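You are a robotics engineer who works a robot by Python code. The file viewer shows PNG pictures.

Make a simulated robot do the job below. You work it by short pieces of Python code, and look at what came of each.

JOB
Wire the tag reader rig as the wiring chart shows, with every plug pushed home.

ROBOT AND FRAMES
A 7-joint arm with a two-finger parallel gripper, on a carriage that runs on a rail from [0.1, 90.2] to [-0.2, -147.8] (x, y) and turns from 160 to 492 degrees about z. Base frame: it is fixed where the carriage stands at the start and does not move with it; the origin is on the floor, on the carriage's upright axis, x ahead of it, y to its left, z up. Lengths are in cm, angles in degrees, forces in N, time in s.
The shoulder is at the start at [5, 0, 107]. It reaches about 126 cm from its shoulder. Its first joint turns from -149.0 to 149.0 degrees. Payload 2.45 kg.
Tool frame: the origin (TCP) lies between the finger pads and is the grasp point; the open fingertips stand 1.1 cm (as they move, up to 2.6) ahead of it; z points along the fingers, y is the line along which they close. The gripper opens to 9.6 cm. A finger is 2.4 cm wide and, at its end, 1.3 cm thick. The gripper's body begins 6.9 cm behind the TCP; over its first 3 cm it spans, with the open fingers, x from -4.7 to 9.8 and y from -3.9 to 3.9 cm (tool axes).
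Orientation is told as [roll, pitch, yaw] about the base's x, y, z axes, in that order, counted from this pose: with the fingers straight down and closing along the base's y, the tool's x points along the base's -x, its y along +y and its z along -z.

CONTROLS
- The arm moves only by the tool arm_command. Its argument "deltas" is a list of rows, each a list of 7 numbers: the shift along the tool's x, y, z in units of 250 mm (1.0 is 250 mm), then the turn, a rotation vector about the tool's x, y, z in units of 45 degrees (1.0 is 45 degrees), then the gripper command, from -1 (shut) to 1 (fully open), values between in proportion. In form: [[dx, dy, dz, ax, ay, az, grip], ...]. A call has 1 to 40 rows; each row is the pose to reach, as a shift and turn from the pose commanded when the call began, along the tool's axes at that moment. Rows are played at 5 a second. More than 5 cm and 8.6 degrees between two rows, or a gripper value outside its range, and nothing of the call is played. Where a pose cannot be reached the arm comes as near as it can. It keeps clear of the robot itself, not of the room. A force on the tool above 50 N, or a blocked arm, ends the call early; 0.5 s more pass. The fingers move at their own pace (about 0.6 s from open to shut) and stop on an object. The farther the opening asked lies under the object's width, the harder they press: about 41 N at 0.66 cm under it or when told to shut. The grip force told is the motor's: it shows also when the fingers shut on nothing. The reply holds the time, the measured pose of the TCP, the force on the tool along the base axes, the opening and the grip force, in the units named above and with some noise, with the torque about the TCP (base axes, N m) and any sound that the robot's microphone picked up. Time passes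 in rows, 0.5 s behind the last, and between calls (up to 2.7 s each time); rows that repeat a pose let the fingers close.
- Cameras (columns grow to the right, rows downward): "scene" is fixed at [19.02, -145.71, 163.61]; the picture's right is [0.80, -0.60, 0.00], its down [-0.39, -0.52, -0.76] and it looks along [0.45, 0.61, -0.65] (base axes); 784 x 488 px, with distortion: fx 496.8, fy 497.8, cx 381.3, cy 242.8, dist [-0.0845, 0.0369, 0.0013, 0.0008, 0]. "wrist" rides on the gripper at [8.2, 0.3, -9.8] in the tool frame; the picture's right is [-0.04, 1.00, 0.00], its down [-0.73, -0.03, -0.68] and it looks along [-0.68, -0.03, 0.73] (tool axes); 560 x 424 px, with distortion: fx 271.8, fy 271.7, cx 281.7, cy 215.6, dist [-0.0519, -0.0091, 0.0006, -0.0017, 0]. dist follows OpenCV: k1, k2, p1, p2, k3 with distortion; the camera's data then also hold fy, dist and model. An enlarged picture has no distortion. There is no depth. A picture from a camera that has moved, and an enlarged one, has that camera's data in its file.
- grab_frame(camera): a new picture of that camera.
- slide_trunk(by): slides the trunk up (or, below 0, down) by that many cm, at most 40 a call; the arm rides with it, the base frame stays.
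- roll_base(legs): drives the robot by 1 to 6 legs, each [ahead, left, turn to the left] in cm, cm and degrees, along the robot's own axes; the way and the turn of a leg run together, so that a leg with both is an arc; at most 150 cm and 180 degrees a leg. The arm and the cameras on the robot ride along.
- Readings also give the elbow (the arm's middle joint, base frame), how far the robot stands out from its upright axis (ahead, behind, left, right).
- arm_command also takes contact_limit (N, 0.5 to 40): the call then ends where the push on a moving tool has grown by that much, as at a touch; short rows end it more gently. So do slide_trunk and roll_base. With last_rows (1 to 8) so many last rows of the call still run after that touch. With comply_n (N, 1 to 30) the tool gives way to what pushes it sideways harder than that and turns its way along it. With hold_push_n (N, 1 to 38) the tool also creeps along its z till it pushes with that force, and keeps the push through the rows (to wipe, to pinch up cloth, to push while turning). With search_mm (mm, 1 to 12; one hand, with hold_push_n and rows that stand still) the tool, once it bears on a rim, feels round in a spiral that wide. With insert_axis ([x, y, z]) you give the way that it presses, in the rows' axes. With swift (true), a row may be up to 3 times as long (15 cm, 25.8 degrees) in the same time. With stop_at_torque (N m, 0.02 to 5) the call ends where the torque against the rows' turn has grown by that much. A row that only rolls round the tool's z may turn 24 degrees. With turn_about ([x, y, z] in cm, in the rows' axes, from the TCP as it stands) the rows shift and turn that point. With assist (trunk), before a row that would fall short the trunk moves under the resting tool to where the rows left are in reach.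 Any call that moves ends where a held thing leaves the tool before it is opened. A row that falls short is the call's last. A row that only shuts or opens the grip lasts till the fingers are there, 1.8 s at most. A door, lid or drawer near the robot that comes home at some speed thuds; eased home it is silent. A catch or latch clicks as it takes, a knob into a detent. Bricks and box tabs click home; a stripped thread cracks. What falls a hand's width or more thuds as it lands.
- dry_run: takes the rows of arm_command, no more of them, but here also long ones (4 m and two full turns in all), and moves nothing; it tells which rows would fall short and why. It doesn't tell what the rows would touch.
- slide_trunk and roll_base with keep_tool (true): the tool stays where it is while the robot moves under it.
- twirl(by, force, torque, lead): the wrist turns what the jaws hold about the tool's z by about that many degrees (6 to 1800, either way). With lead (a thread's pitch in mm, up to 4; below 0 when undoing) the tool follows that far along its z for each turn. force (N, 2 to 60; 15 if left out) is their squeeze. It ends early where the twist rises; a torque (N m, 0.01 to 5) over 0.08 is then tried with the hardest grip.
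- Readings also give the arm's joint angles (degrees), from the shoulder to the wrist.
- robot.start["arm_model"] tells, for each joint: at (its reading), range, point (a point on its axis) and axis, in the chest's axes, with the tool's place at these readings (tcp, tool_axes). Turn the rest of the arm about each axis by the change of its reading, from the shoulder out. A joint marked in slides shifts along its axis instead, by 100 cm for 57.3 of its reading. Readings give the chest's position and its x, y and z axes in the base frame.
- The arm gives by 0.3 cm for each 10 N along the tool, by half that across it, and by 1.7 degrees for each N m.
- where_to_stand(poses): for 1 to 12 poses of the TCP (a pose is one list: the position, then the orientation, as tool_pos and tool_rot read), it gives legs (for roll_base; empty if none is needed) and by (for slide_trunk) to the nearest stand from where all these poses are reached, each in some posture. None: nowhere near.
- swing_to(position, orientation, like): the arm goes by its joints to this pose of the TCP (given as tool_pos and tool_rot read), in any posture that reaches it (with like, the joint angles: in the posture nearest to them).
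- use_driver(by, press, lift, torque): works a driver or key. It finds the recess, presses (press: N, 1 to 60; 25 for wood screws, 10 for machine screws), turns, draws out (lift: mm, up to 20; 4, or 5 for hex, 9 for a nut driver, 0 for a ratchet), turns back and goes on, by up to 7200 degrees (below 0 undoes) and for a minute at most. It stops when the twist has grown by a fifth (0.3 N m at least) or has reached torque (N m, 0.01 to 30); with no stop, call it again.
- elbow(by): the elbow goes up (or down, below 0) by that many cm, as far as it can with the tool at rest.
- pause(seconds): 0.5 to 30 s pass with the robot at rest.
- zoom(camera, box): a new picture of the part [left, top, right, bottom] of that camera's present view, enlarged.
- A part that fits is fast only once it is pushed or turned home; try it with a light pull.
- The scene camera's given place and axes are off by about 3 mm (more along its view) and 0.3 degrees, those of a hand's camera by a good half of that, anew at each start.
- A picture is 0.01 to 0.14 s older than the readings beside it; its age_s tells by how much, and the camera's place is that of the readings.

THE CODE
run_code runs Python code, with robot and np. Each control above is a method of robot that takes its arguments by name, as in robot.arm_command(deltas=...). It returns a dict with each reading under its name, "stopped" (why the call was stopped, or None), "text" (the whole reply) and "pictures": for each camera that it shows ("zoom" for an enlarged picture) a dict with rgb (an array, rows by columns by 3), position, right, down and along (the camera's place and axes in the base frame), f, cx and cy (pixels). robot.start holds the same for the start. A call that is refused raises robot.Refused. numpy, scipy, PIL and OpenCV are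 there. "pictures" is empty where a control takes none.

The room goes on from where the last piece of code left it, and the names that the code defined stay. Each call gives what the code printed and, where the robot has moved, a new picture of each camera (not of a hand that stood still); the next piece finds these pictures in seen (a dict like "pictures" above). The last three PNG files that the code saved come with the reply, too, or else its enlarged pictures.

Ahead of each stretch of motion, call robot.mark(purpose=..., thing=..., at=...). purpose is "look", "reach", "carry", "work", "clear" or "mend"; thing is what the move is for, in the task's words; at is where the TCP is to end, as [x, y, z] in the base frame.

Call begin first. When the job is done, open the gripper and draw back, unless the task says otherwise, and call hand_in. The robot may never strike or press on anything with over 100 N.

Request:
begin()

```text
The code runs in /workdir/runs/start0.
t: 0.0
tool_pos: [19.75, -63.4, 111.28]
tool_rot: [0.1, 0.1, 0.1]
force: [0.4, -0.1, 0.5]
moment: [0.01, 0.02, 0.02]
gripper_width: 9.61
grip_force: 0.1
joint angles: [77.0, 111.8, 6.9, 6.9, 0.0, -111.8, -77.0]
elbow: [17.56, -54.52, 129.27]
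trunk travel left (down, up): [-57.5, 13.5]
robot x, y, heading: [0.39, -0.0, 0.1]
stands out: [24.4, 26.7, 111.2, 168.8]
chest position: [-0.02, 0.04, 106.94]
chest axes: [[1.0, 0.0, 0.0], [0.0, 1.0, 0.0], [0.0, 0.0, 1.0]]
at 0 s; pictures: scene, wrist
```

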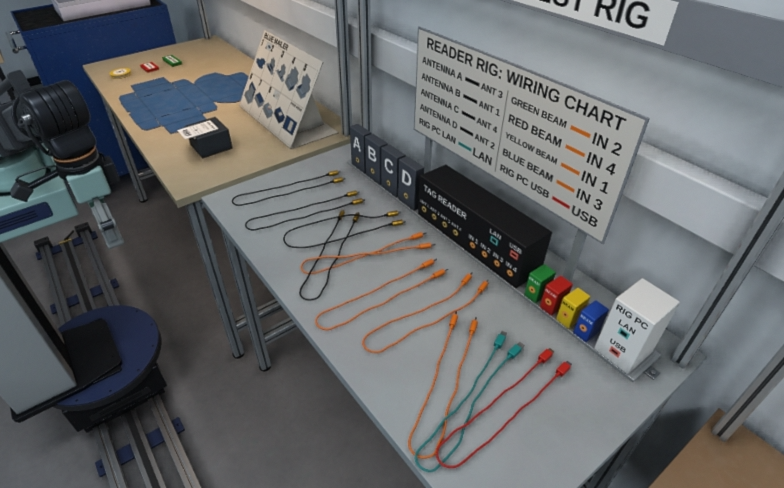

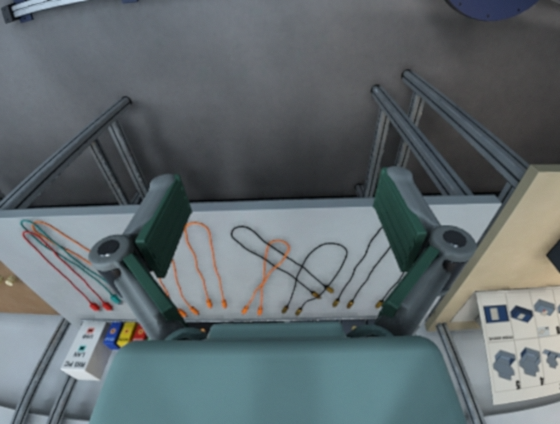

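```python
from PIL import Image
import cv2
print({k:(v if k!='pictures' else list(v)) for k,v in robot.start.items()})
for k,v in robot.start['pictures'].items(): print(k,{a:b for a,b in v.items() if a!='rgb'})
def z(cam,box,name):
    r=robot.zoom(camera=cam,box=box)
    p=r['pictures']['zoom']; Image.fromarray(p['rgb']).save(name); return p
p=z('scene',[405,20,665,250],'a.png'); print({a:b for a,b in p.items() if a!='rgb'},p['rgb'].shape)
p2=z('scene',[340,115,560,295],'b.png')
p3=z('scene',[490,230,700,390],'c.png')
```

```text
{'stopped': None, 'text': 't: 0.0\ntool_pos: [19.75, -63.4, 111.28]\ntool_rot: [0.1, 0.1, 0.1]\nforce: [0.4, -0.1, 0.5]\nmoment: [0.01, 0.02, 0.02]\ngripper_width: 9.61\ngrip_force: 0.1\njoint angles: [77.0, 111.8, 6.9, 6.9, 0.0, -111.8, -77.0]\nelbow: [17.56, -54.52, 129.27]\ntrunk travel left (down, up): [-57.5, 13.5]\nrobot x, y, heading: [0.39, -0.0, 0.1]\nstands out: [24.4, 26.7, 111.2, 168.8]\nchest position: [-0.02, 0.04, 106.94]\nchest axes: [[1.0, 0.0, 0.0], [0.0, 1.0, 0.0], [0.0, 0.0, 1.0]]', 't': 0.0, 'tool_pos': [19.75, -63.4, 111.28], 'tool_rot': [0.1, 0.1, 0.1], 'force': [0.4, -0.1, 0.5], 'moment': [0.01, 0.02, 0.02], 'gripper_width': 9.61, 'grip_force': 0.1, 'joint angles': [77.0, 111.8, 6.9, 6.9, 0.0, -111.8, -77.0], 'elbow': [17.56, -54.52, 129.27], 'trunk travel left (down, up)': [-57.5, 13.5], 'robot x, y, heading': [0.39, -0.0, 0.1], 'stands out': [24.4, 26.7, 111.2, 168.8], 'chest position': [-0.02, 0.04, 106.94], 'chest axes': [[1.0, 0.0, 0.0], [0.0, 1.0, 0.0], [0.0, 0.0, 1.0]], 'pictures': ['scene', 'wrist'], 'arm_model': {'at': [76.96, 111.76, 6.91, 6.87, 0.0, -111.76, -76.96], 'range': [[-147.0, 147.0], [38.0, 138.0], [0.0, 17.0], [0.0, 17.0], [-164.0, 164.0], [-115.0, 115.0], [-172.0, 172.0]], 'point': [[5.0, 0.0, -13.0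], [5.0, 0.0, 0.0], [14.65, -41.68, 17.08], [17.58, -54.33, 22.26], [17.58, -54.33, 22.26], [19.68, -63.38, 25.97], [19.68, -63.38, 19.47]], 'axis': [[0.0, 0.0, -1.0], [-0.9742, -0.2256, 0.0], [0.2095, -0.9048, 0.3707], [0.2095, -0.9048, 0.3707], [0.2095, -0.9048, 0.3707], [-0.9742, -0.2256, 0.0], [-0.0001, 0.0, -1.0]], 'slides': [False, False, True, True, False, False, False], 'tcp': [19.68, -63.38, 4.31], 'tool_axes': [[-1.0, 0.0001, 0.0001], [0.0001, 1.0, 0.0], [-0.0001, 0.0, -1.0]]}}
scene {'position': array([  19.02, -145.71,  163.61]), 'right': array([ 0.8028, -0.5963,  0.    ]), 'down': array([-0.3861, -0.5197, -0.7621]), 'along': array([ 0.4545,  0.6118, -0.6474]), 'f': 496.8, 'cx': 381.3, 'cy': 242.8, 'fy': 497.8, 'dist': array([-0.0845,  0.0369,  0.0013,  0.0008,  0.    ]), 'model': 'radial', 'age_s': 0.087}
wrist {'position': array([ 11.49, -62.93, 121.15]), 'right': array([0.0408, 0.9992, 0.0012]), 'down': array([ 0.7338, -0.0308,  0.6786]), 'along': array([ 0.6781, -0.0269, -0.7345]), 'f': 271.8, 'cx': 281.7, 'cy': 215.6, 'fy': 271.7, 'dist': array([-0.0519, -0.0091,  0.0006, -0.0017,  0.    ]), 'model': 'radial', 'age_s': 0.09}
{'position': array([  19.02, -145.71,  163.61]), 'right': array([ 0.8028, -0.5963,  0.    ]), 'down': array([-0.3861, -0.5197, -0.7621]), 'along': array([ 0.4545,  0.6118, -0.6474]), 'f': 1018.4, 'cx': 66.1, 'cy': 473.7, 'age_s': 0.087} (488, 784, 3)
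at 0 s; pictures: a.png, b.png, c.png
```

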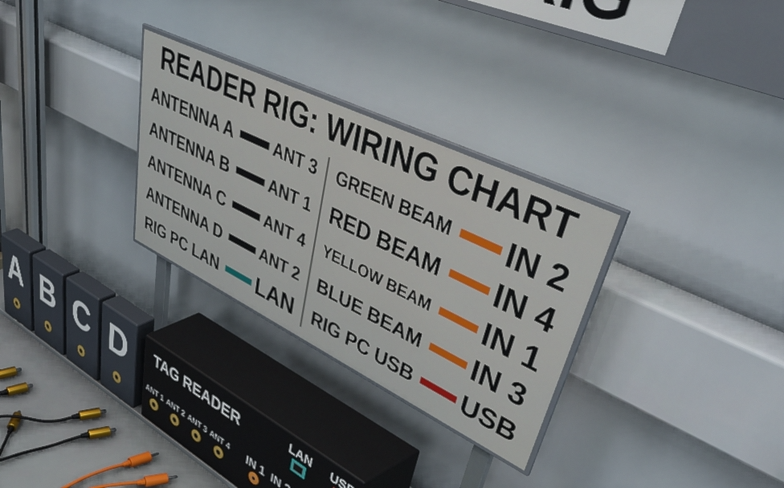

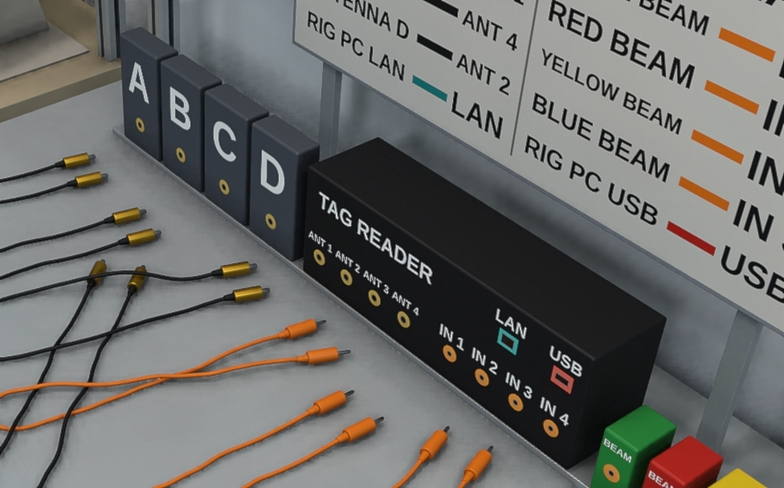

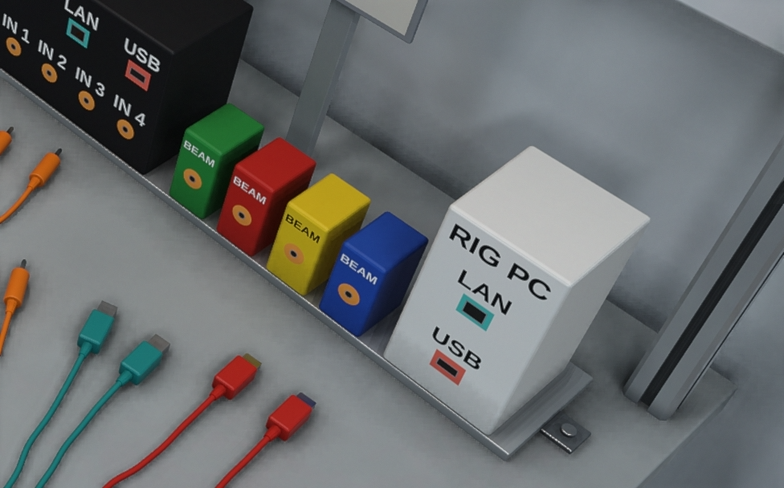

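```python
p1=z('scene',[215,150,445,310],'a.png')
p2=z('scene',[290,220,510,365],'b.png')
p3=z('scene',[385,300,605,480],'c.png')
```

```text
at 0 s; pictures: a.png, b.png, c.png
```

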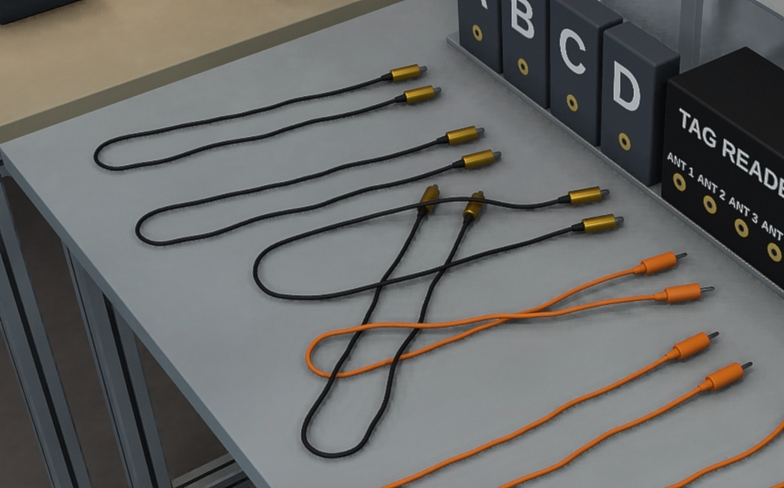

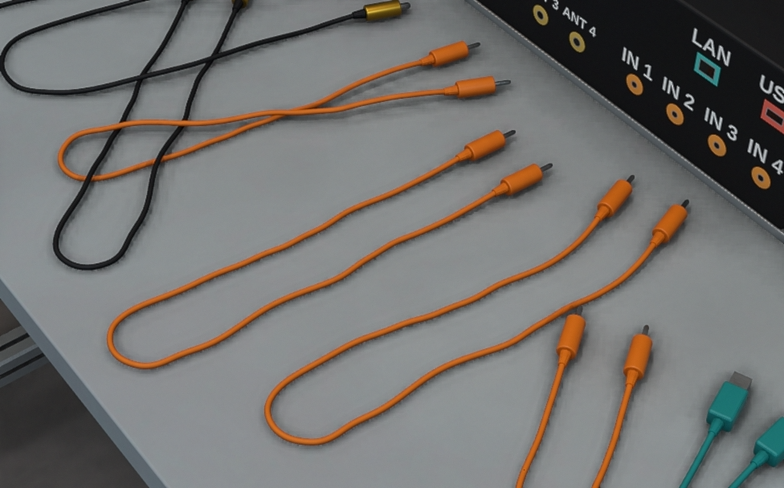

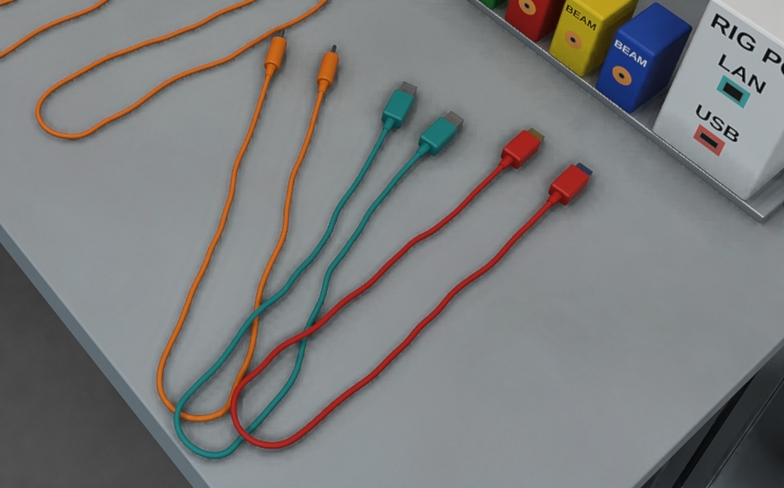

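```python
p1=z('scene',[485,320,585,385],'a.png')
p2=z('scene',[590,305,660,365],'b.png')
p3=z('scene',[460,220,540,285],'c.png')
```

```text
at 0 s; pictures: a.png, b.png, c.png
```

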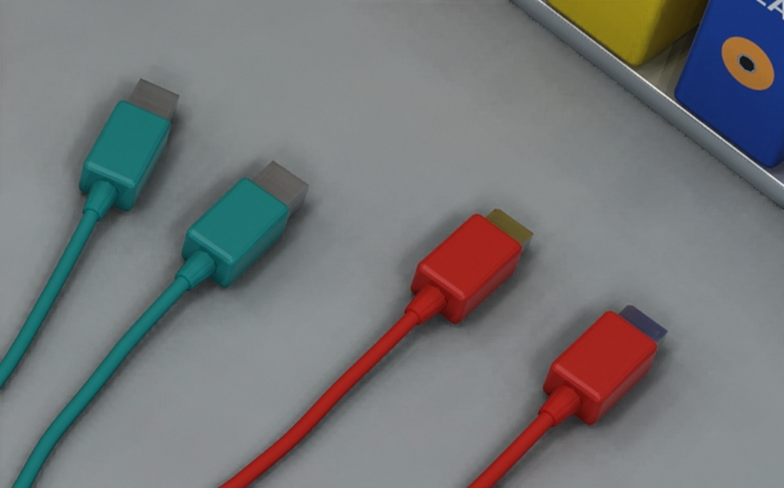

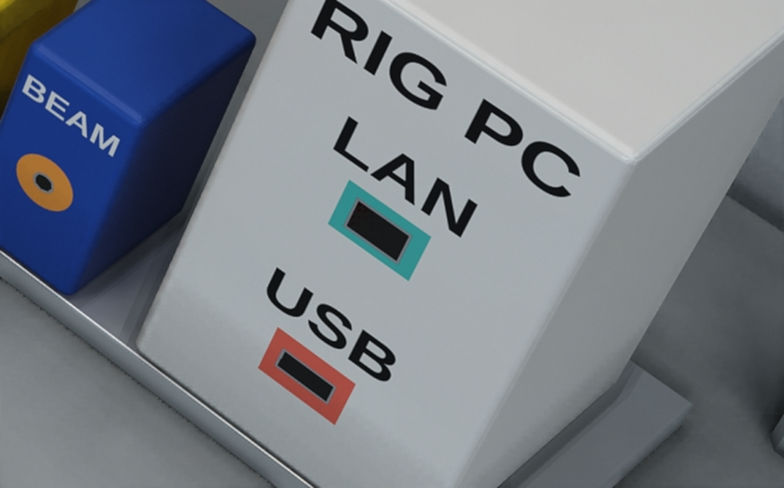

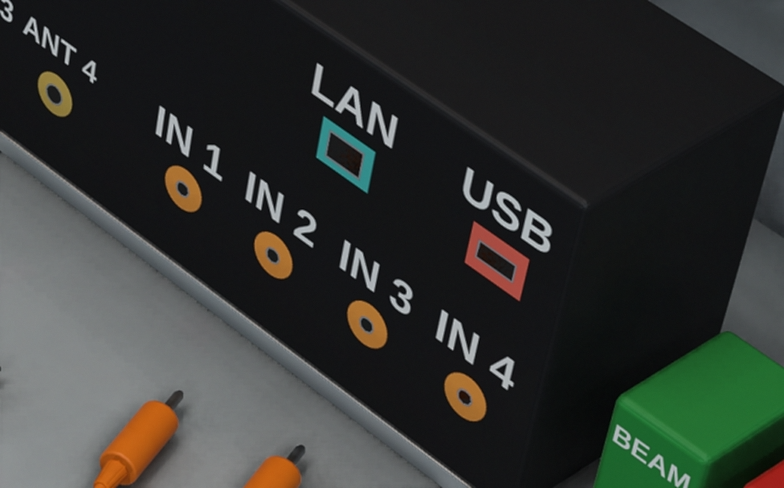

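```python
w1=z('wrist',[10,200,160,390],'a.png')
w2=z('wrist',[170,210,310,330],'b.png')
w3=z('wrist',[270,210,410,330],'c.png')
for p in (w1,w2,w3): print({a:b for a,b in p.items() if a!='rgb'},p['rgb'].shape)
```

```text
{'position': array([ 11.49, -62.93, 121.15]), 'right': array([0.0408, 0.9992, 0.0012]), 'down': array([ 0.7338, -0.0308,  0.6786]), 'along': array([ 0.6781, -0.0269, -0.7345]), 'f': 531.8, 'cx': 700.9, 'cy': 33.1, 'age_s': 0.09} (420, 560, 3)
{'position': array([ 11.49, -62.93, 121.15]), 'right': array([0.0408, 0.9992, 0.0012]), 'down': array([ 0.7338, -0.0308,  0.6786]), 'along': array([ 0.6781, -0.0269, -0.7345]), 'f': 934.8, 'cx': 425.8, 'cy': 19.2, 'age_s': 0.09} (420, 560, 3)
{'position': array([ 11.49, -62.93, 121.15]), 'right': array([0.0408, 0.9992, 0.0012]), 'down': array([ 0.7338, -0.0308,  0.6786]), 'along': array([ 0.6781, -0.0269, -0.7345]), 'f': 928.4, 'cx': 74.9, 'cy': 19.5, 'age_s': 0.09} (420, 560, 3)
at 0 s; pictures: a.png, b.png, c.png
```

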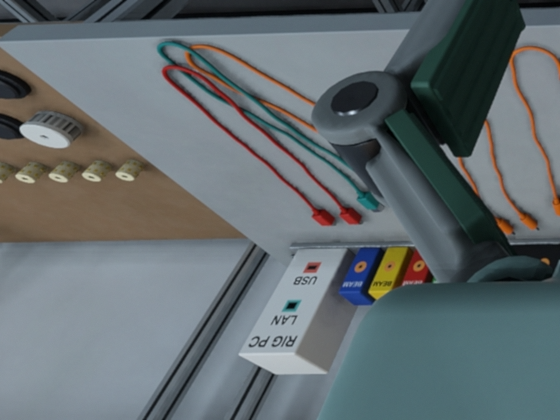

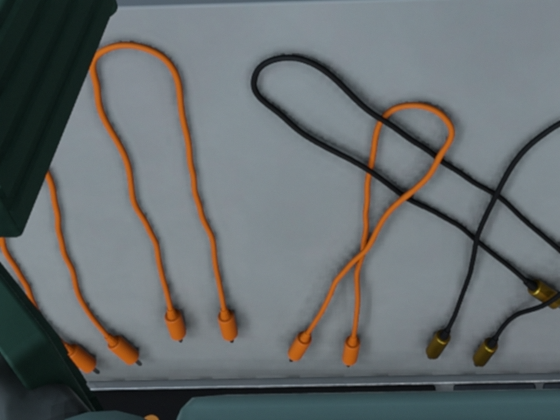

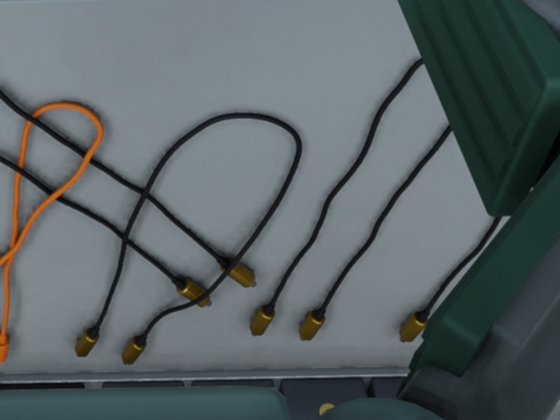

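```python
from scipy.spatial.transform import Rotation as Rot
np.set_printoptions(precision=2,suppress=True,linewidth=160)
def K(p): return np.array([[p['f'],0,p['cx']],[0,p.get('fy',p['f']),p['cy']],[0,0,1.]])
def ray(p,u,v):
    if 'dist' in p:
        x,y=cv2.undistortPoints(np.array([[[u,v]]],float),K(p),np.array(p['dist'],float))[0,0]
    else: x,y=(u-p['cx'])/p['f'],(v-p['cy'])/p['f']
    d=x*p['right']+y*p['down']+p['along']; return np.array(p['position'],float),d/np.linalg.norm(d)
def proj(p,X):
    X=np.atleast_2d(np.array(X,float))-p['position']
    c=np.stack([X@p['right'],X@p['down'],X@p['along']],1)
    if 'dist' in p:
        return cv2.projectPoints(c,np.zeros(3),np.zeros(3),K(p),np.array(p['dist'],float))[0][:,0].squeeze()
    return np.stack([p['cx']+p['f']*c[:,0]/c[:,2],p['cy']+p['f']*c[:,1]/c[:,2]],1).squeeze()
def tri(*obs):
    A=np.zeros((3,3));b=np.zeros(3);rs=[]
    for p,u,v in obs:
        o,d=ray(p,u,v);M=np.eye(3)-np.outer(d,d);A+=M;b+=M@o;rs.append((o,M))
    X=np.linalg.solve(A,b);return X,[round(float(np.linalg.norm(M@(X-o))),2) for o,M in rs]
def onplane(p,u,v,ax,val):
    o,d=ray(p,u,v);return o+d*(val-o[ax])/d[ax]
def zq(cam,box):
    return robot.zoom(camera=cam,box=box)['pictures']['zoom']
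s1=zq('scene',[215,150,445,310]);s2=zq('scene',[290,220,510,365]);s3=zq('scene',[385,300,605,480]);s4=zq('scene',[490,230,700,390]);s5=zq('scene',[340,115,560,295])
print('or',tri((s2,449,54),(w2,352,350)))
print('or',tri((s2,476,88),(w2,300,347)))
print('or',tri((s2,486,145),(w2,228,324)))
print('or',tri((s2,522,179),(w2,176,324)))
print('or',tri((s2,616,196),(w2,124,349)))
print('bk',tri((s1,584,196),(w3,134,349)))
print('bk',tri((s1,598,223),(w3,87,342)))
print('bk',tri((s1,478,159),(w3,262,319)))
print('bk',tri((s1,462,135),(w3,312,324)))
print('red',tri((s4,290,415),(w1,323,217)))
print('red',tri((s4,236,376),(w1,350,215)))
print('pcusb',tri((s4,447,367),(w1,312,268)))
print('pclan',tri((s4,475,312),(w1,292,306)))
print('blue',tri((s4,348,294),(w1,361,266)))
print('yel',tri((s4,293,253),(w1,391,266)))
print('red',tri((s4,242,215),(w1,419,265)))
print('pc top corner',tri((s4,569,285),(w1,240,354)))
print('D',tri((s5,271,221),(w3,326,410)),tri((s5,224,187),(w3,326,410)))
```

```text
or (array([ 85.22, -72.13,  82.16]), [0.02, 0.02])
or (array([ 84.28, -76.43,  82.23]), [0.04, 0.04])
or (array([ 80.64, -81.77,  82.19]), [0.11, 0.11])
or (array([ 80.36, -85.97,  82.23]), [0.09, 0.09])
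or (array([ 84.36, -91.24,  82.25]), [0.18, 0.18])
bk (array([ 85.85, -60.87,  82.2 ]), [0.04, 0.04])
bk (array([ 84.35, -64.82,  82.28]), [0.06, 0.06])
bk (array([ 81.47, -50.44,  82.13]), [0.05, 0.05])
bk (array([ 82.51, -46.24,  82.08]), [0.04, 0.04])
red (array([  81.91, -121.  ,   82.35]), [0.25, 0.25])
red (array([  81.61, -116.85,   82.3 ]), [0.25, 0.25])
pcusb (array([  90.67, -125.66,   85.75]), [0.08, 0.08])
pclan (array([  90.74, -125.67,   91.24]), [0.08, 0.08])
blue (array([  90.73, -118.1 ,   85.62]), [0.13, 0.13])
yel (array([  90.83, -113.5 ,   85.61]), [0.08, 0.08])
red (array([  90.77, -109.1 ,   85.63]), [0.14, 0.14])
pc top corner (array([  90.83, -129.48,   97.39]), [0.07, 0.07])
D (array([104.19, -43.46,  75.75]), [4.04, 4.04]) (array([ 97.2 , -43.92,  80.9 ]), [1.8, 1.8])
at 0 s; pictures: 016_zoom.png, 017_zoom.png, 018_zoom.png
```

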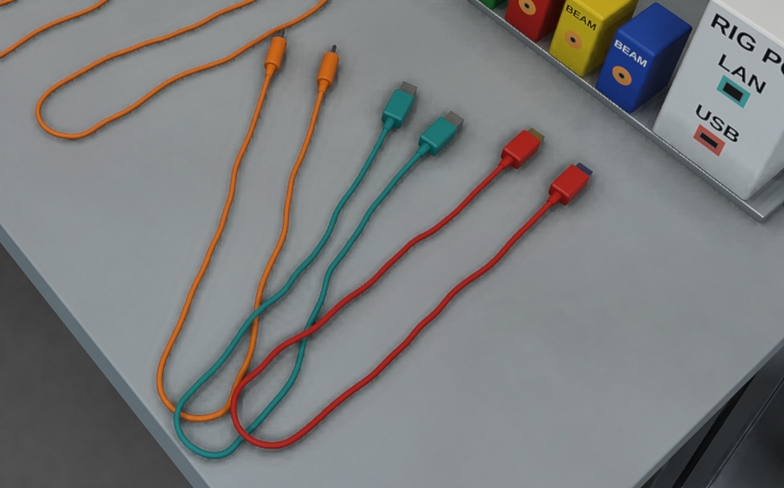

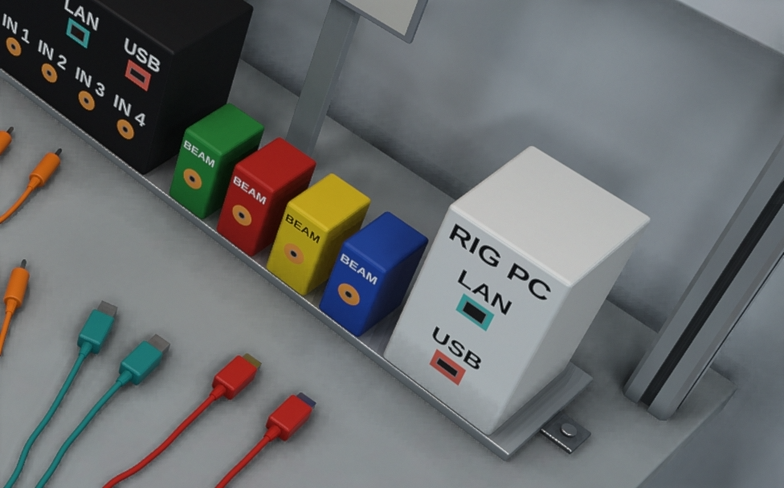

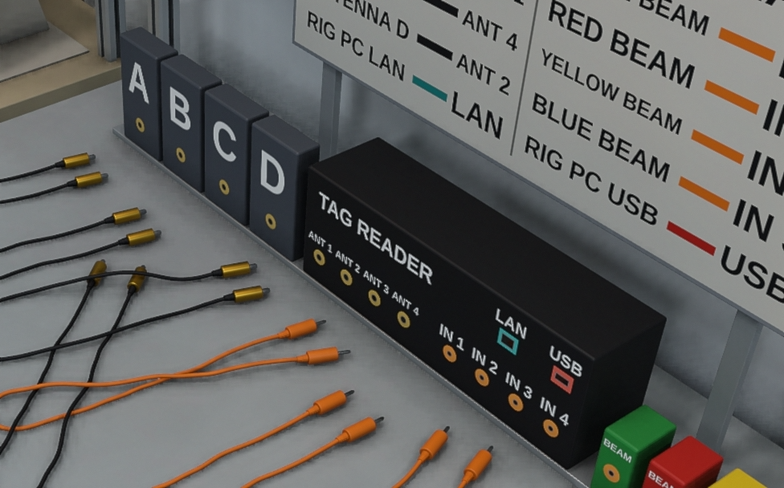

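```python
def tiles(cam='scene',x0=200,x1=700,y0=110,y1=488,w=130,h=81):
    out=[]
    for y in np.arange(y0,y1-20,h-12):
        for x in np.arange(x0,x1-20,w-15):
            yy=min(y,488-h)
            out.append(zq(cam,[int(x),int(yy),int(x+w),int(yy+h)]))
    return out
def render(pics,P):
    H,W=P.shape[:2];out=np.zeros((H,W,3),np.uint8);best=np.full((H,W),0.)
    for p in pics:
        uv=proj(p,P.reshape(-1,3)).reshape(H,W,2).astype(np.float32)
        h,w=p['rgb'].shape[:2]
        m=np.minimum(np.minimum(uv[...,0],w-1-uv[...,0]),np.minimum(uv[...,1],h-1-uv[...,1]))
        m=np.where(((P-p['position'])@p['along'])>0,m,-1)
        im=cv2.remap(p['rgb'],uv[...,0],uv[...,1],cv2.INTER_LINEAR)
        k=m>best;out[k]=im[k];best[k]=m[k]
    return out
def topview(pics,xr,yr,zv,s,grid=5,name=None):
    # up=+x, right=-y
    xs=np.arange(xr[1],xr[0],-1/s);ys=np.arange(yr[1],yr[0],-1/s)
    Y,X=np.meshgrid(ys,xs);im=render(pics,np.stack([X,Y,np.full_like(X,zv)],-1)).copy()
    if grid:
        for x in np.arange(np.ceil(xr[0]/grid)*grid,xr[1],grid):
            r=int(round((xr[1]-x)*s));cv2.line(im,(0,r),(12,r),(255,255,0),1);cv2.putText(im,'%g'%x,(14,r+4),0,0.4,(255,255,0),1)
        for y in np.arange(np.ceil(yr[0]/grid)*grid,yr[1],grid):
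            c=int(round((yr[1]-y)*s));cv2.line(im,(c,0),(c,12),(255,255,0),1);cv2.putText(im,'%g'%y,(c-14,24),0,0.4,(255,255,0),1)
    if name: Image.fromarray(im).save(name)
    return im
def frontview(pics,yr,zr,xv,s,grid=5,name=None):
    zs=np.arange(zr[1],zr[0],-1/s);ys=np.arange(yr[1],yr[0],-1/s)
    Y,Z=np.meshgrid(ys,zs);im=render(pics,np.stack([np.full_like(Y,xv),Y,Z],-1)).copy()
    if grid:
        for x in np.arange(np.ceil(zr[0]/grid)*grid,zr[1],grid):
            r=int(round((zr[1]-x)*s));cv2.line(im,(0,r),(12,r),(255,255,0),1);cv2.putText(im,'%g'%x,(14,r+4),0,0.4,(255,255,0),1)
        for y in np.arange(np.ceil(yr[0]/grid)*grid,yr[1],grid):
            c=int(round((yr[1]-y)*s));cv2.line(im,(c,0),(c,12),(255,255,0),1);cv2.putText(im,'%g'%y,(c-14,24),0,0.4,(255,255,0),1)
    if name: Image.fromarray(im).save(name)
    return im
T0=tiles()
topview(T0,(42,98),(-140,-22),82.0,13,name='a.png')
frontview(T0,(-135,-28),(79,101),90.75,15,name='b.png')
```

```text
Traceback (most recent call last):
  File "code6", line 40, in <module>
    T0=tiles()
  File "code6", line 7, in tiles
    out.append(zq(cam,[int(x),int(yy),int(x+w),int(yy+h)]))
               ~~^^^^^^^^^^^^^^^^^^^^^^^^^^^^^^^^^^^^^^^^^
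  File "code5", line 24, in zq
    return robot.zoom(camera=cam,box=box)['pictures']['zoom']
           ~~~~~~~~~~^^^^^^^^^^^^^^^^^^^^
Refused: 790 is not a number from 0 to 784
at 0 s; pictures: 020_zoom.png, 021_zoom.png, 022_zoom.png
```

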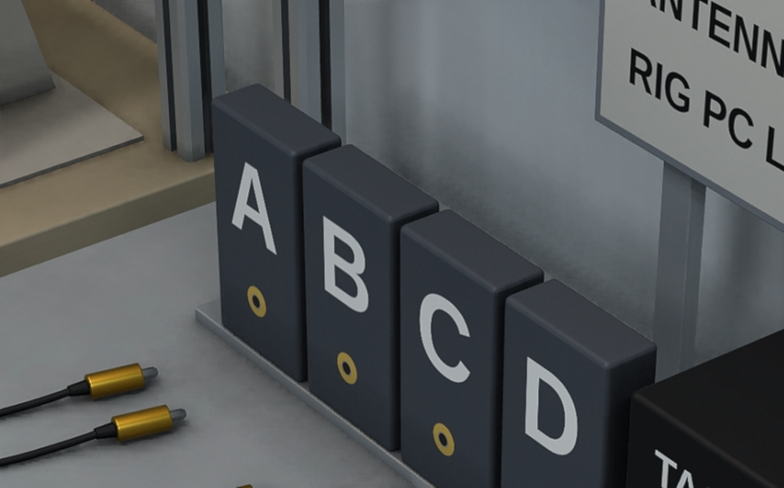

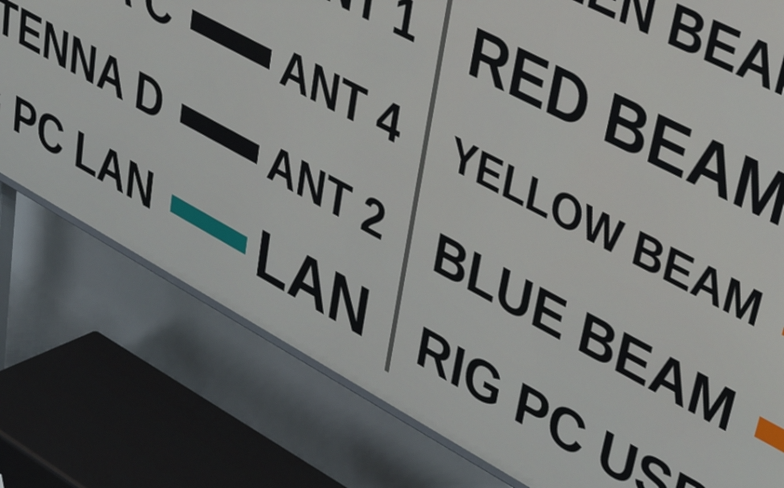

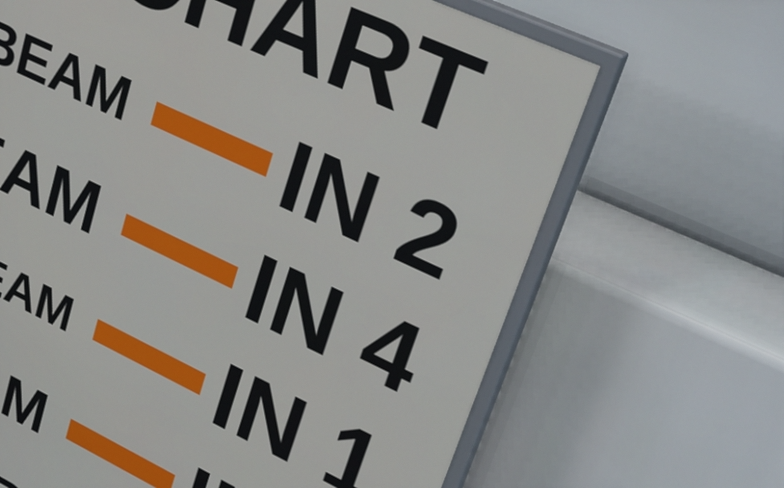

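```python
import time
def tiles(cam='scene',x0=200,x1=700,y0=110,y1=488,w=130,h=81):
    out=[]
    nx=int(np.ceil((x1-x0-w)/(w-15)))+1; ny=int(np.ceil((y1-y0-h)/(h-12)))+1
    for y in np.linspace(y0,y1-h,ny):
        for x in np.linspace(x0,x1-w,nx):
            out.append(zq(cam,[int(x),int(y),int(x+w),int(y+h)]))
    return out
t=time.time(); T0=tiles(); print(len(T0), time.time()-t)
topview(T0,(42,98),(-140,-22),82.0,13,name='a.png')
frontview(T0,(-135,-28),(79,101),90.75,15,name='b.png');
```

```text
30 19.975639820098877
at 0 s; pictures: a.png, b.png
```

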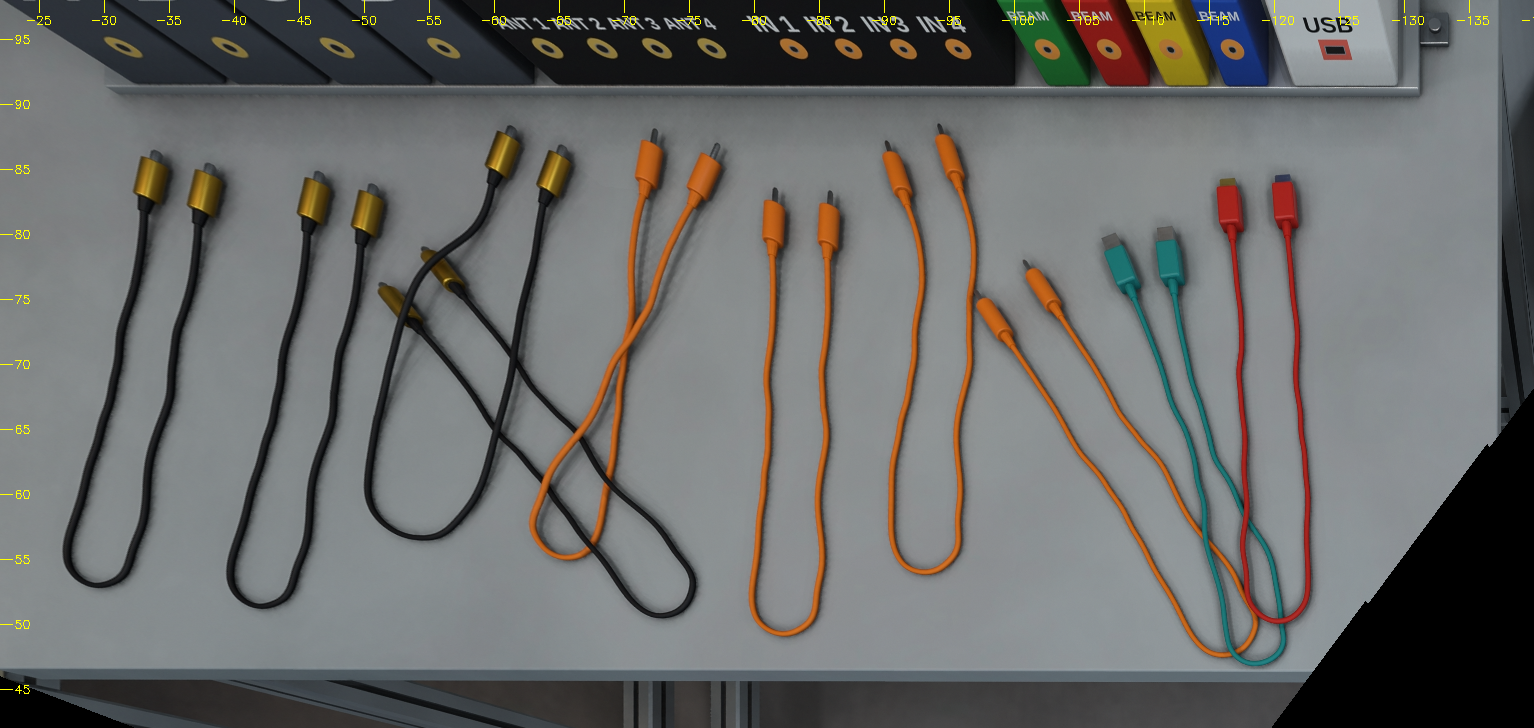

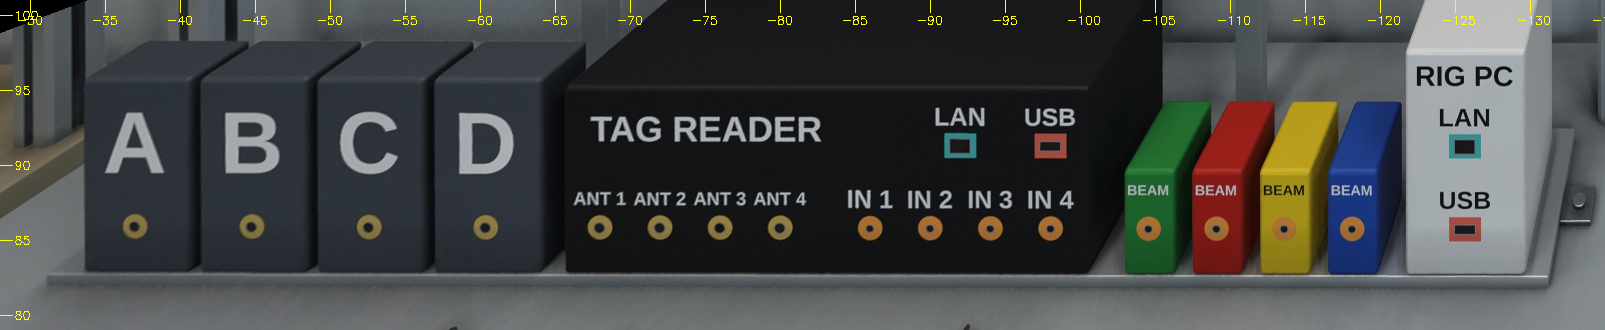

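```python
g=z('scene',[0,70,260,260],'a.png')
g2=z('scene',[50,165,170,255],'b.png')
g3=z('wrist',[60,140,500,424],'c.png')
```

```text
at 0 s; pictures: a.png, b.png, c.png
```

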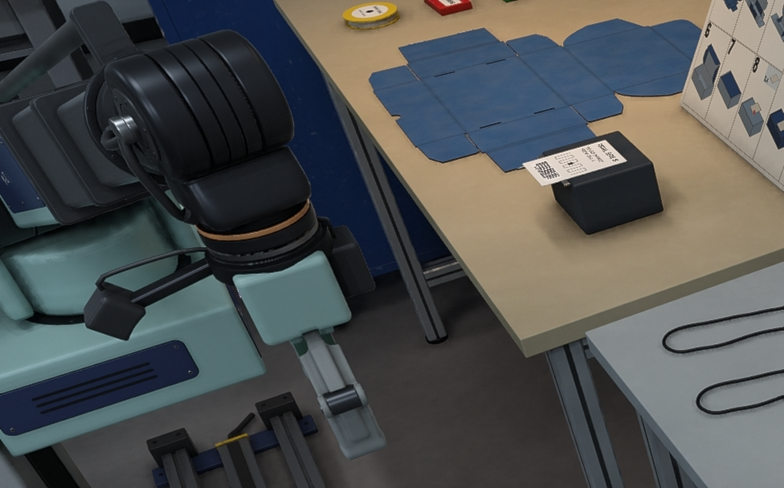

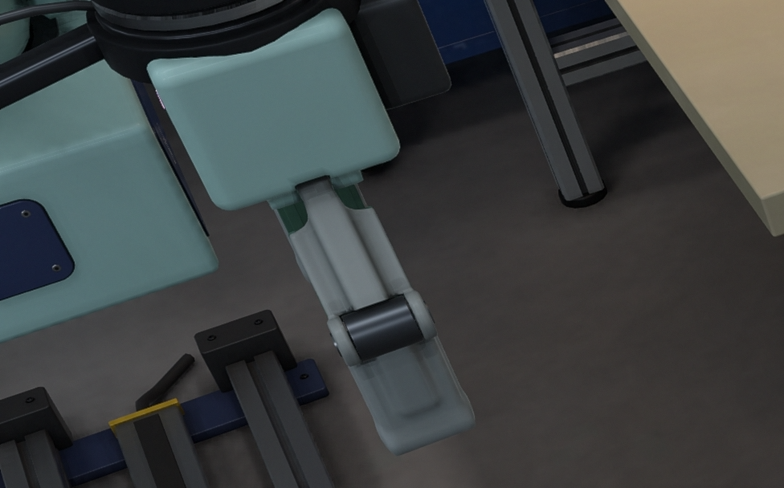

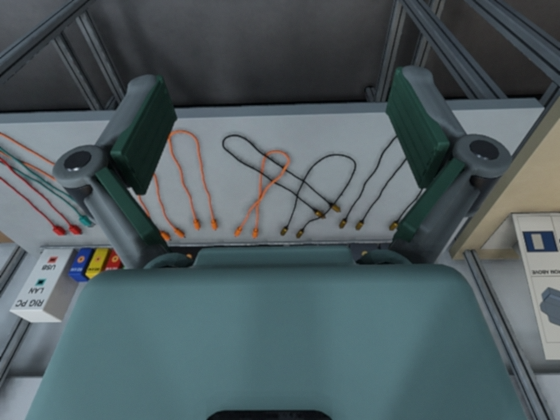

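```python
R0=np.diag([-1.,1,-1])
def rot2R(r): return Rot.from_euler('xyz',r,degrees=True).as_matrix()@R0
def R2rot(R): return Rot.from_matrix(R@R0.T).as_euler('xyz',degrees=True)
st=robot.start
Pt,Rt=np.array(st['tool_pos']),rot2R(st['tool_rot'])
def totool(p,P,R):
    q=dict(p);q['position']=R.T@(p['position']-P)
    for k in('right','down','along'):q[k]=R.T@p[k]
    return q
wl=zq('wrist',[80,160,220,350]);wr=zq('wrist',[350,155,490,345])
Image.fromarray(np.hstack([wl['rgb'],wr['rgb']])).save('a.png')
gt=totool(g3,Pt,Rt);print(gt['position'],gt['along'])
for n,(u,v) in dict(tipL=(158,76),tipLo=(135,76),padbase=(110,152),knuck=(80,161),knuckout=(53,168),tipR=(395,67),tipRo=(421,68),padbaseR=(447,143),knR=(483,149),knRo=(511,155)).items():
    print(n,onplane(gt,u,v,0,1.2 if 'kn' not in n else 1.4))
c1=zq('scene',[395,220,445,260]);c2=zq('scene',[320,165,370,205])
Image.fromarray(c1['rgb']).save('b.png');Image.fromarray(c2['rgb']).save('c.png')
```

```text
[ 8.28  0.5  -9.85] [-0.68 -0.03  0.73]
tipL [ 1.2  -4.83  0.83]
tipLo [ 1.2  -5.81  0.89]
padbase [ 1.2  -5.14 -3.33]
knuck [ 1.4  -5.75 -3.84]
knuckout [ 1.4  -6.44 -4.08]
tipR [1.2  4.83 0.87]
tipRo [1.2  5.82 0.73]
padbaseR [ 1.2   5.26 -3.36]
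knR [ 1.4   6.04 -3.81]
knRo [ 1.4   6.69 -4.06]
at 0 s; pictures: a.png, b.png, c.png
```

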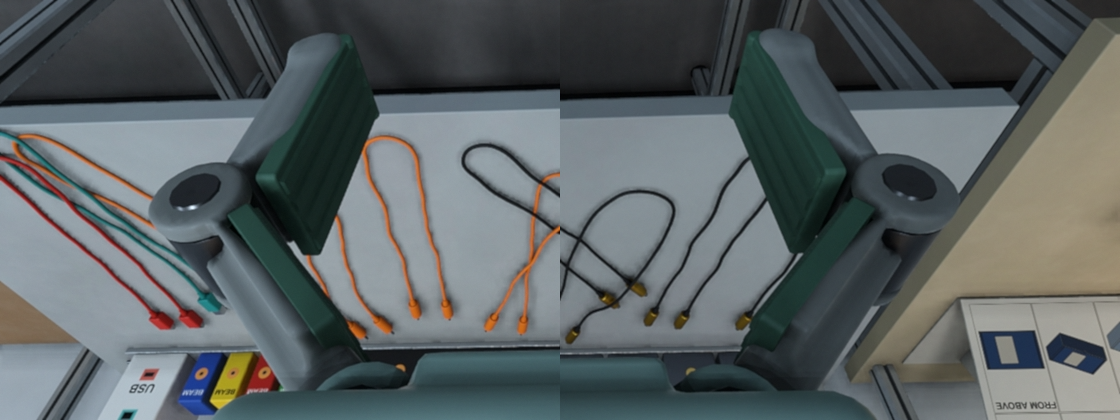

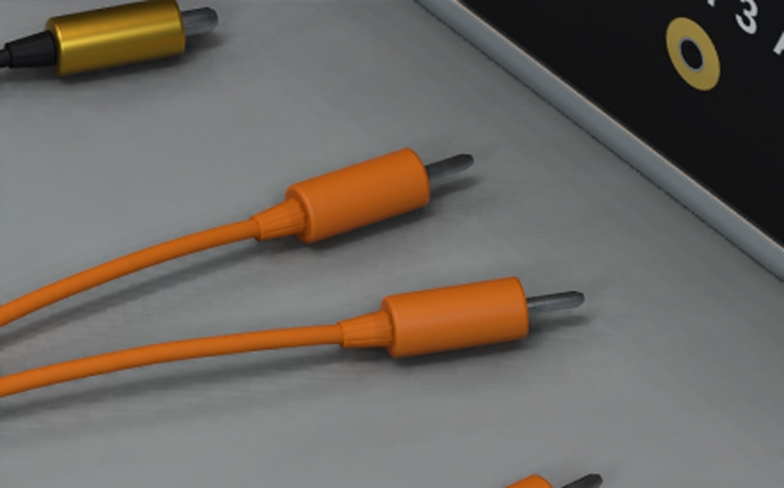

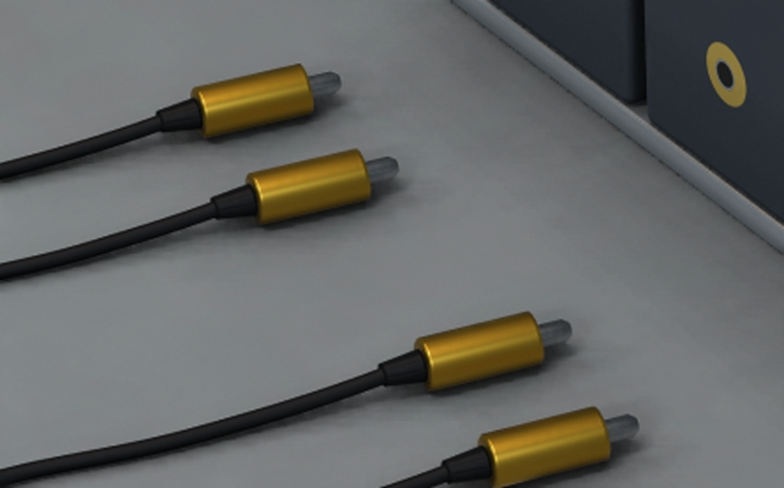

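```python
def L(p,a,b,zv=82.2): 
    A=onplane(p,*a,2,zv);B=onplane(p,*b,2,zv);return A,B,round(np.linalg.norm(A-B),2)
def W(p,a,b,X): return np.hypot(a[0]-b[0],a[1]-b[1])*((X-p['position'])@p['along'])/p['f']
print(L(c1,(387,328),(524,307)),L(c1,(524,307),(584,298)),L(c1,(341,334),(387,328)))
X=onplane(c1,455,317,2,82.2);print('dia',W(c1,(450,287),(459,348),X),'pin',W(c1,(555,294),(557,310),X))
print(L(c2,(421,364),(538,336)),L(c2,(538,336),(572,329)),L(c2,(380,375),(421,364)))
X=onplane(c2,480,350,2,82.2);print('dia',W(c2,(474,325),(486,375),X),'pin',W(c2,(555,321),(560,343),X))
fv=frontview(T0,(-135,-28),(79,101),90.75,40,grid=0)
def fvc(y,zv,r=1.6):
    c=int((-28-y)*40);rr=int((101-zv)*40);k=int(r*40);return fv[rr-k:rr+k,c-k:c+k]
S0=dict(A=(-37,85.9),B=(-44.8,85.9),C=(-52.6,85.85),D=(-60.4,85.85),ANT1=(-68,85.8),ANT2=(-72,85.8),ANT3=(-76,85.8),ANT4=(-80,85.8),IN1=(-86,85.75),IN2=(-90,85.75),IN3=(-94,85.75),IN4=(-98,85.75),
 G=(-104.55,85.7),R=(-109.1,85.7),Y=(-113.6,85.7),Bl=(-118.1,85.7),LAN=(-92,91.3),USB=(-98,91.25),PLAN=(-125.65,91.2),PUSB=(-125.65,85.7))
ims=[]
for k,(y,zv) in S0.items():
    im=cv2.resize(fvc(y,zv),None,fx=2,fy=2,interpolation=cv2.INTER_CUBIC).copy()
    for a in (0,246): cv2.line(im,(a,128),(a+10,128),(255,255,0),1);cv2.line(im,(128,a),(128,a+10),(255,255,0),1)
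    cv2.circle(im,(128,128),1,(0,255,0),-1);cv2.putText(im,k,(4,14),0,0.5,(255,255,0),1);ims.append(im)
Image.fromarray(np.vstack([np.hstack(ims[i:i+5]) for i in range(0,20,5)])).save('a.png')
```

```text
(array([ 82.95, -75.76,  82.2 ]), array([ 85.65, -76.94,  82.2 ]), np.float64(2.94)) (array([ 85.65, -76.94,  82.2 ]), array([ 86.83, -77.46,  82.2 ]), np.float64(1.29)) (array([ 82.08, -75.34,  82.2 ]), array([ 82.95, -75.76,  82.2 ]), np.float64(0.97))
dia 1.2683432972049926 pin 0.3316785879651957
(array([ 80.98, -46.  ,  82.2 ]), array([ 83.85, -46.68,  82.2 ]), np.float64(2.95)) (array([ 83.85, -46.68,  82.2 ]), array([ 84.66, -46.92,  82.2 ]), np.float64(0.85)) (array([ 79.96, -45.8 ,  82.2 ]), array([ 80.98, -46.  ,  82.2 ]), np.float64(1.04))
dia 1.2137671805492327 pin 0.5325538835488043
at 0 s; pictures: a.png
```

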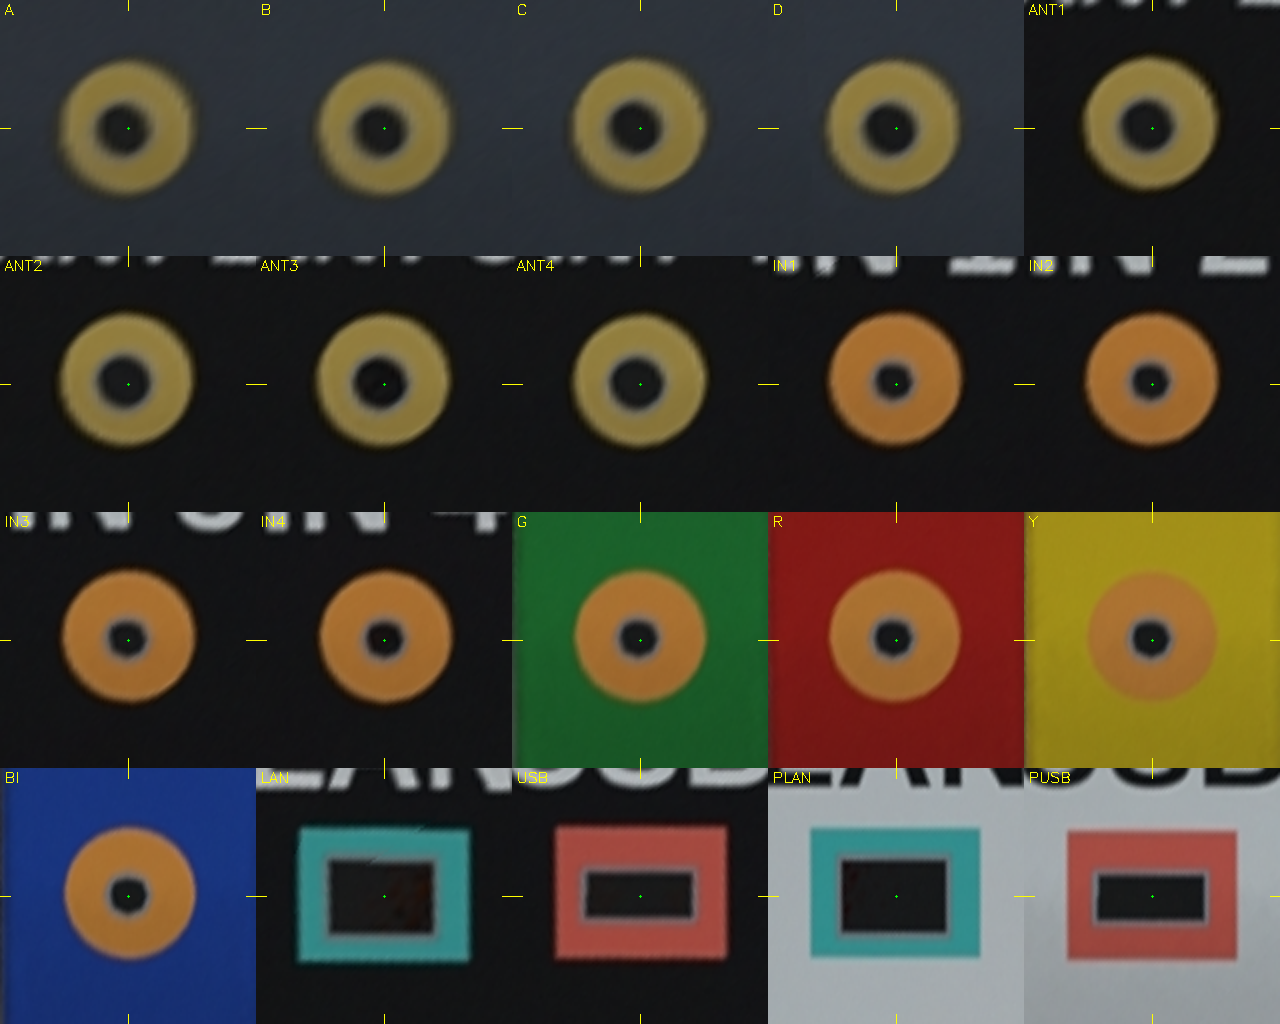

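```python
for i in range(4):
    r=robot.grab_frame(camera='wrist');p=r['pictures']['wrist'];print(p['position'],np.round(p['along'],4).tolist(),np.round(p['right'],4).tolist(),list(r.keys()))
TH=22.
def Rtool(yaw=0.,th=TH,roll=0.):
    # heading yaw of the plug axis, fingers tilted forward by th
    return Rot.from_euler('z',yaw,degrees=True).as_matrix()@Rot.from_euler('x',roll,degrees=True).as_matrix()@Rot.from_euler('y',-th,degrees=True).as_matrix()@R0
print(Rtool(),R2rot(Rtool()))
poses=[[88.5,-125.65,88]+list(R2rot(Rtool())),[88.5,-125.65,93.5]+list(R2rot(Rtool())),[88.5,-37,88]+list(R2rot(Rtool())),[81,-121,84.5]+list(R2rot(Rtool())),[73,-98,84.5]+list(R2rot(Rtool(35))),[83,-33,84.5]+list(R2rot(Rtool(-12)))]
print(robot.where_to_stand(poses=[[float(a) for a in p] for p in poses]))
```

```text
[ 11.49 -62.93 121.15] [0.6781, -0.0269, -0.7345] [0.0408, 0.9992, 0.0012] ['stopped', 'text', 'taken', 'pictures']
[ 11.49 -62.93 121.15] [0.6781, -0.0269, -0.7345] [0.0408, 0.9992, 0.0012] ['stopped', 'text', 'taken', 'pictures']
[ 11.49 -62.93 121.15] [0.6781, -0.0269, -0.7345] [0.0408, 0.9992, 0.0012] ['stopped', 'text', 'taken', 'pictures']
[ 11.49 -62.93 121.15] [0.6781, -0.0269, -0.7345] [0.0408, 0.9992, 0.0012] ['stopped', 'text', 'taken', 'pictures']
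[[-0.93  0.    0.37]
 [ 0.    1.    0.  ]
 [-0.37  0.   -0.93]] [  0. -22.   0.]
{'stopped': None, 'text': 'legs: [[-0.11, -75.15, 0.0]]\nby: 0.0', 'legs': [[-0.11, -75.15, 0.0]], 'by': 0.0, 'pictures': {}}
at 0 s; pictures: scene, wrist
```

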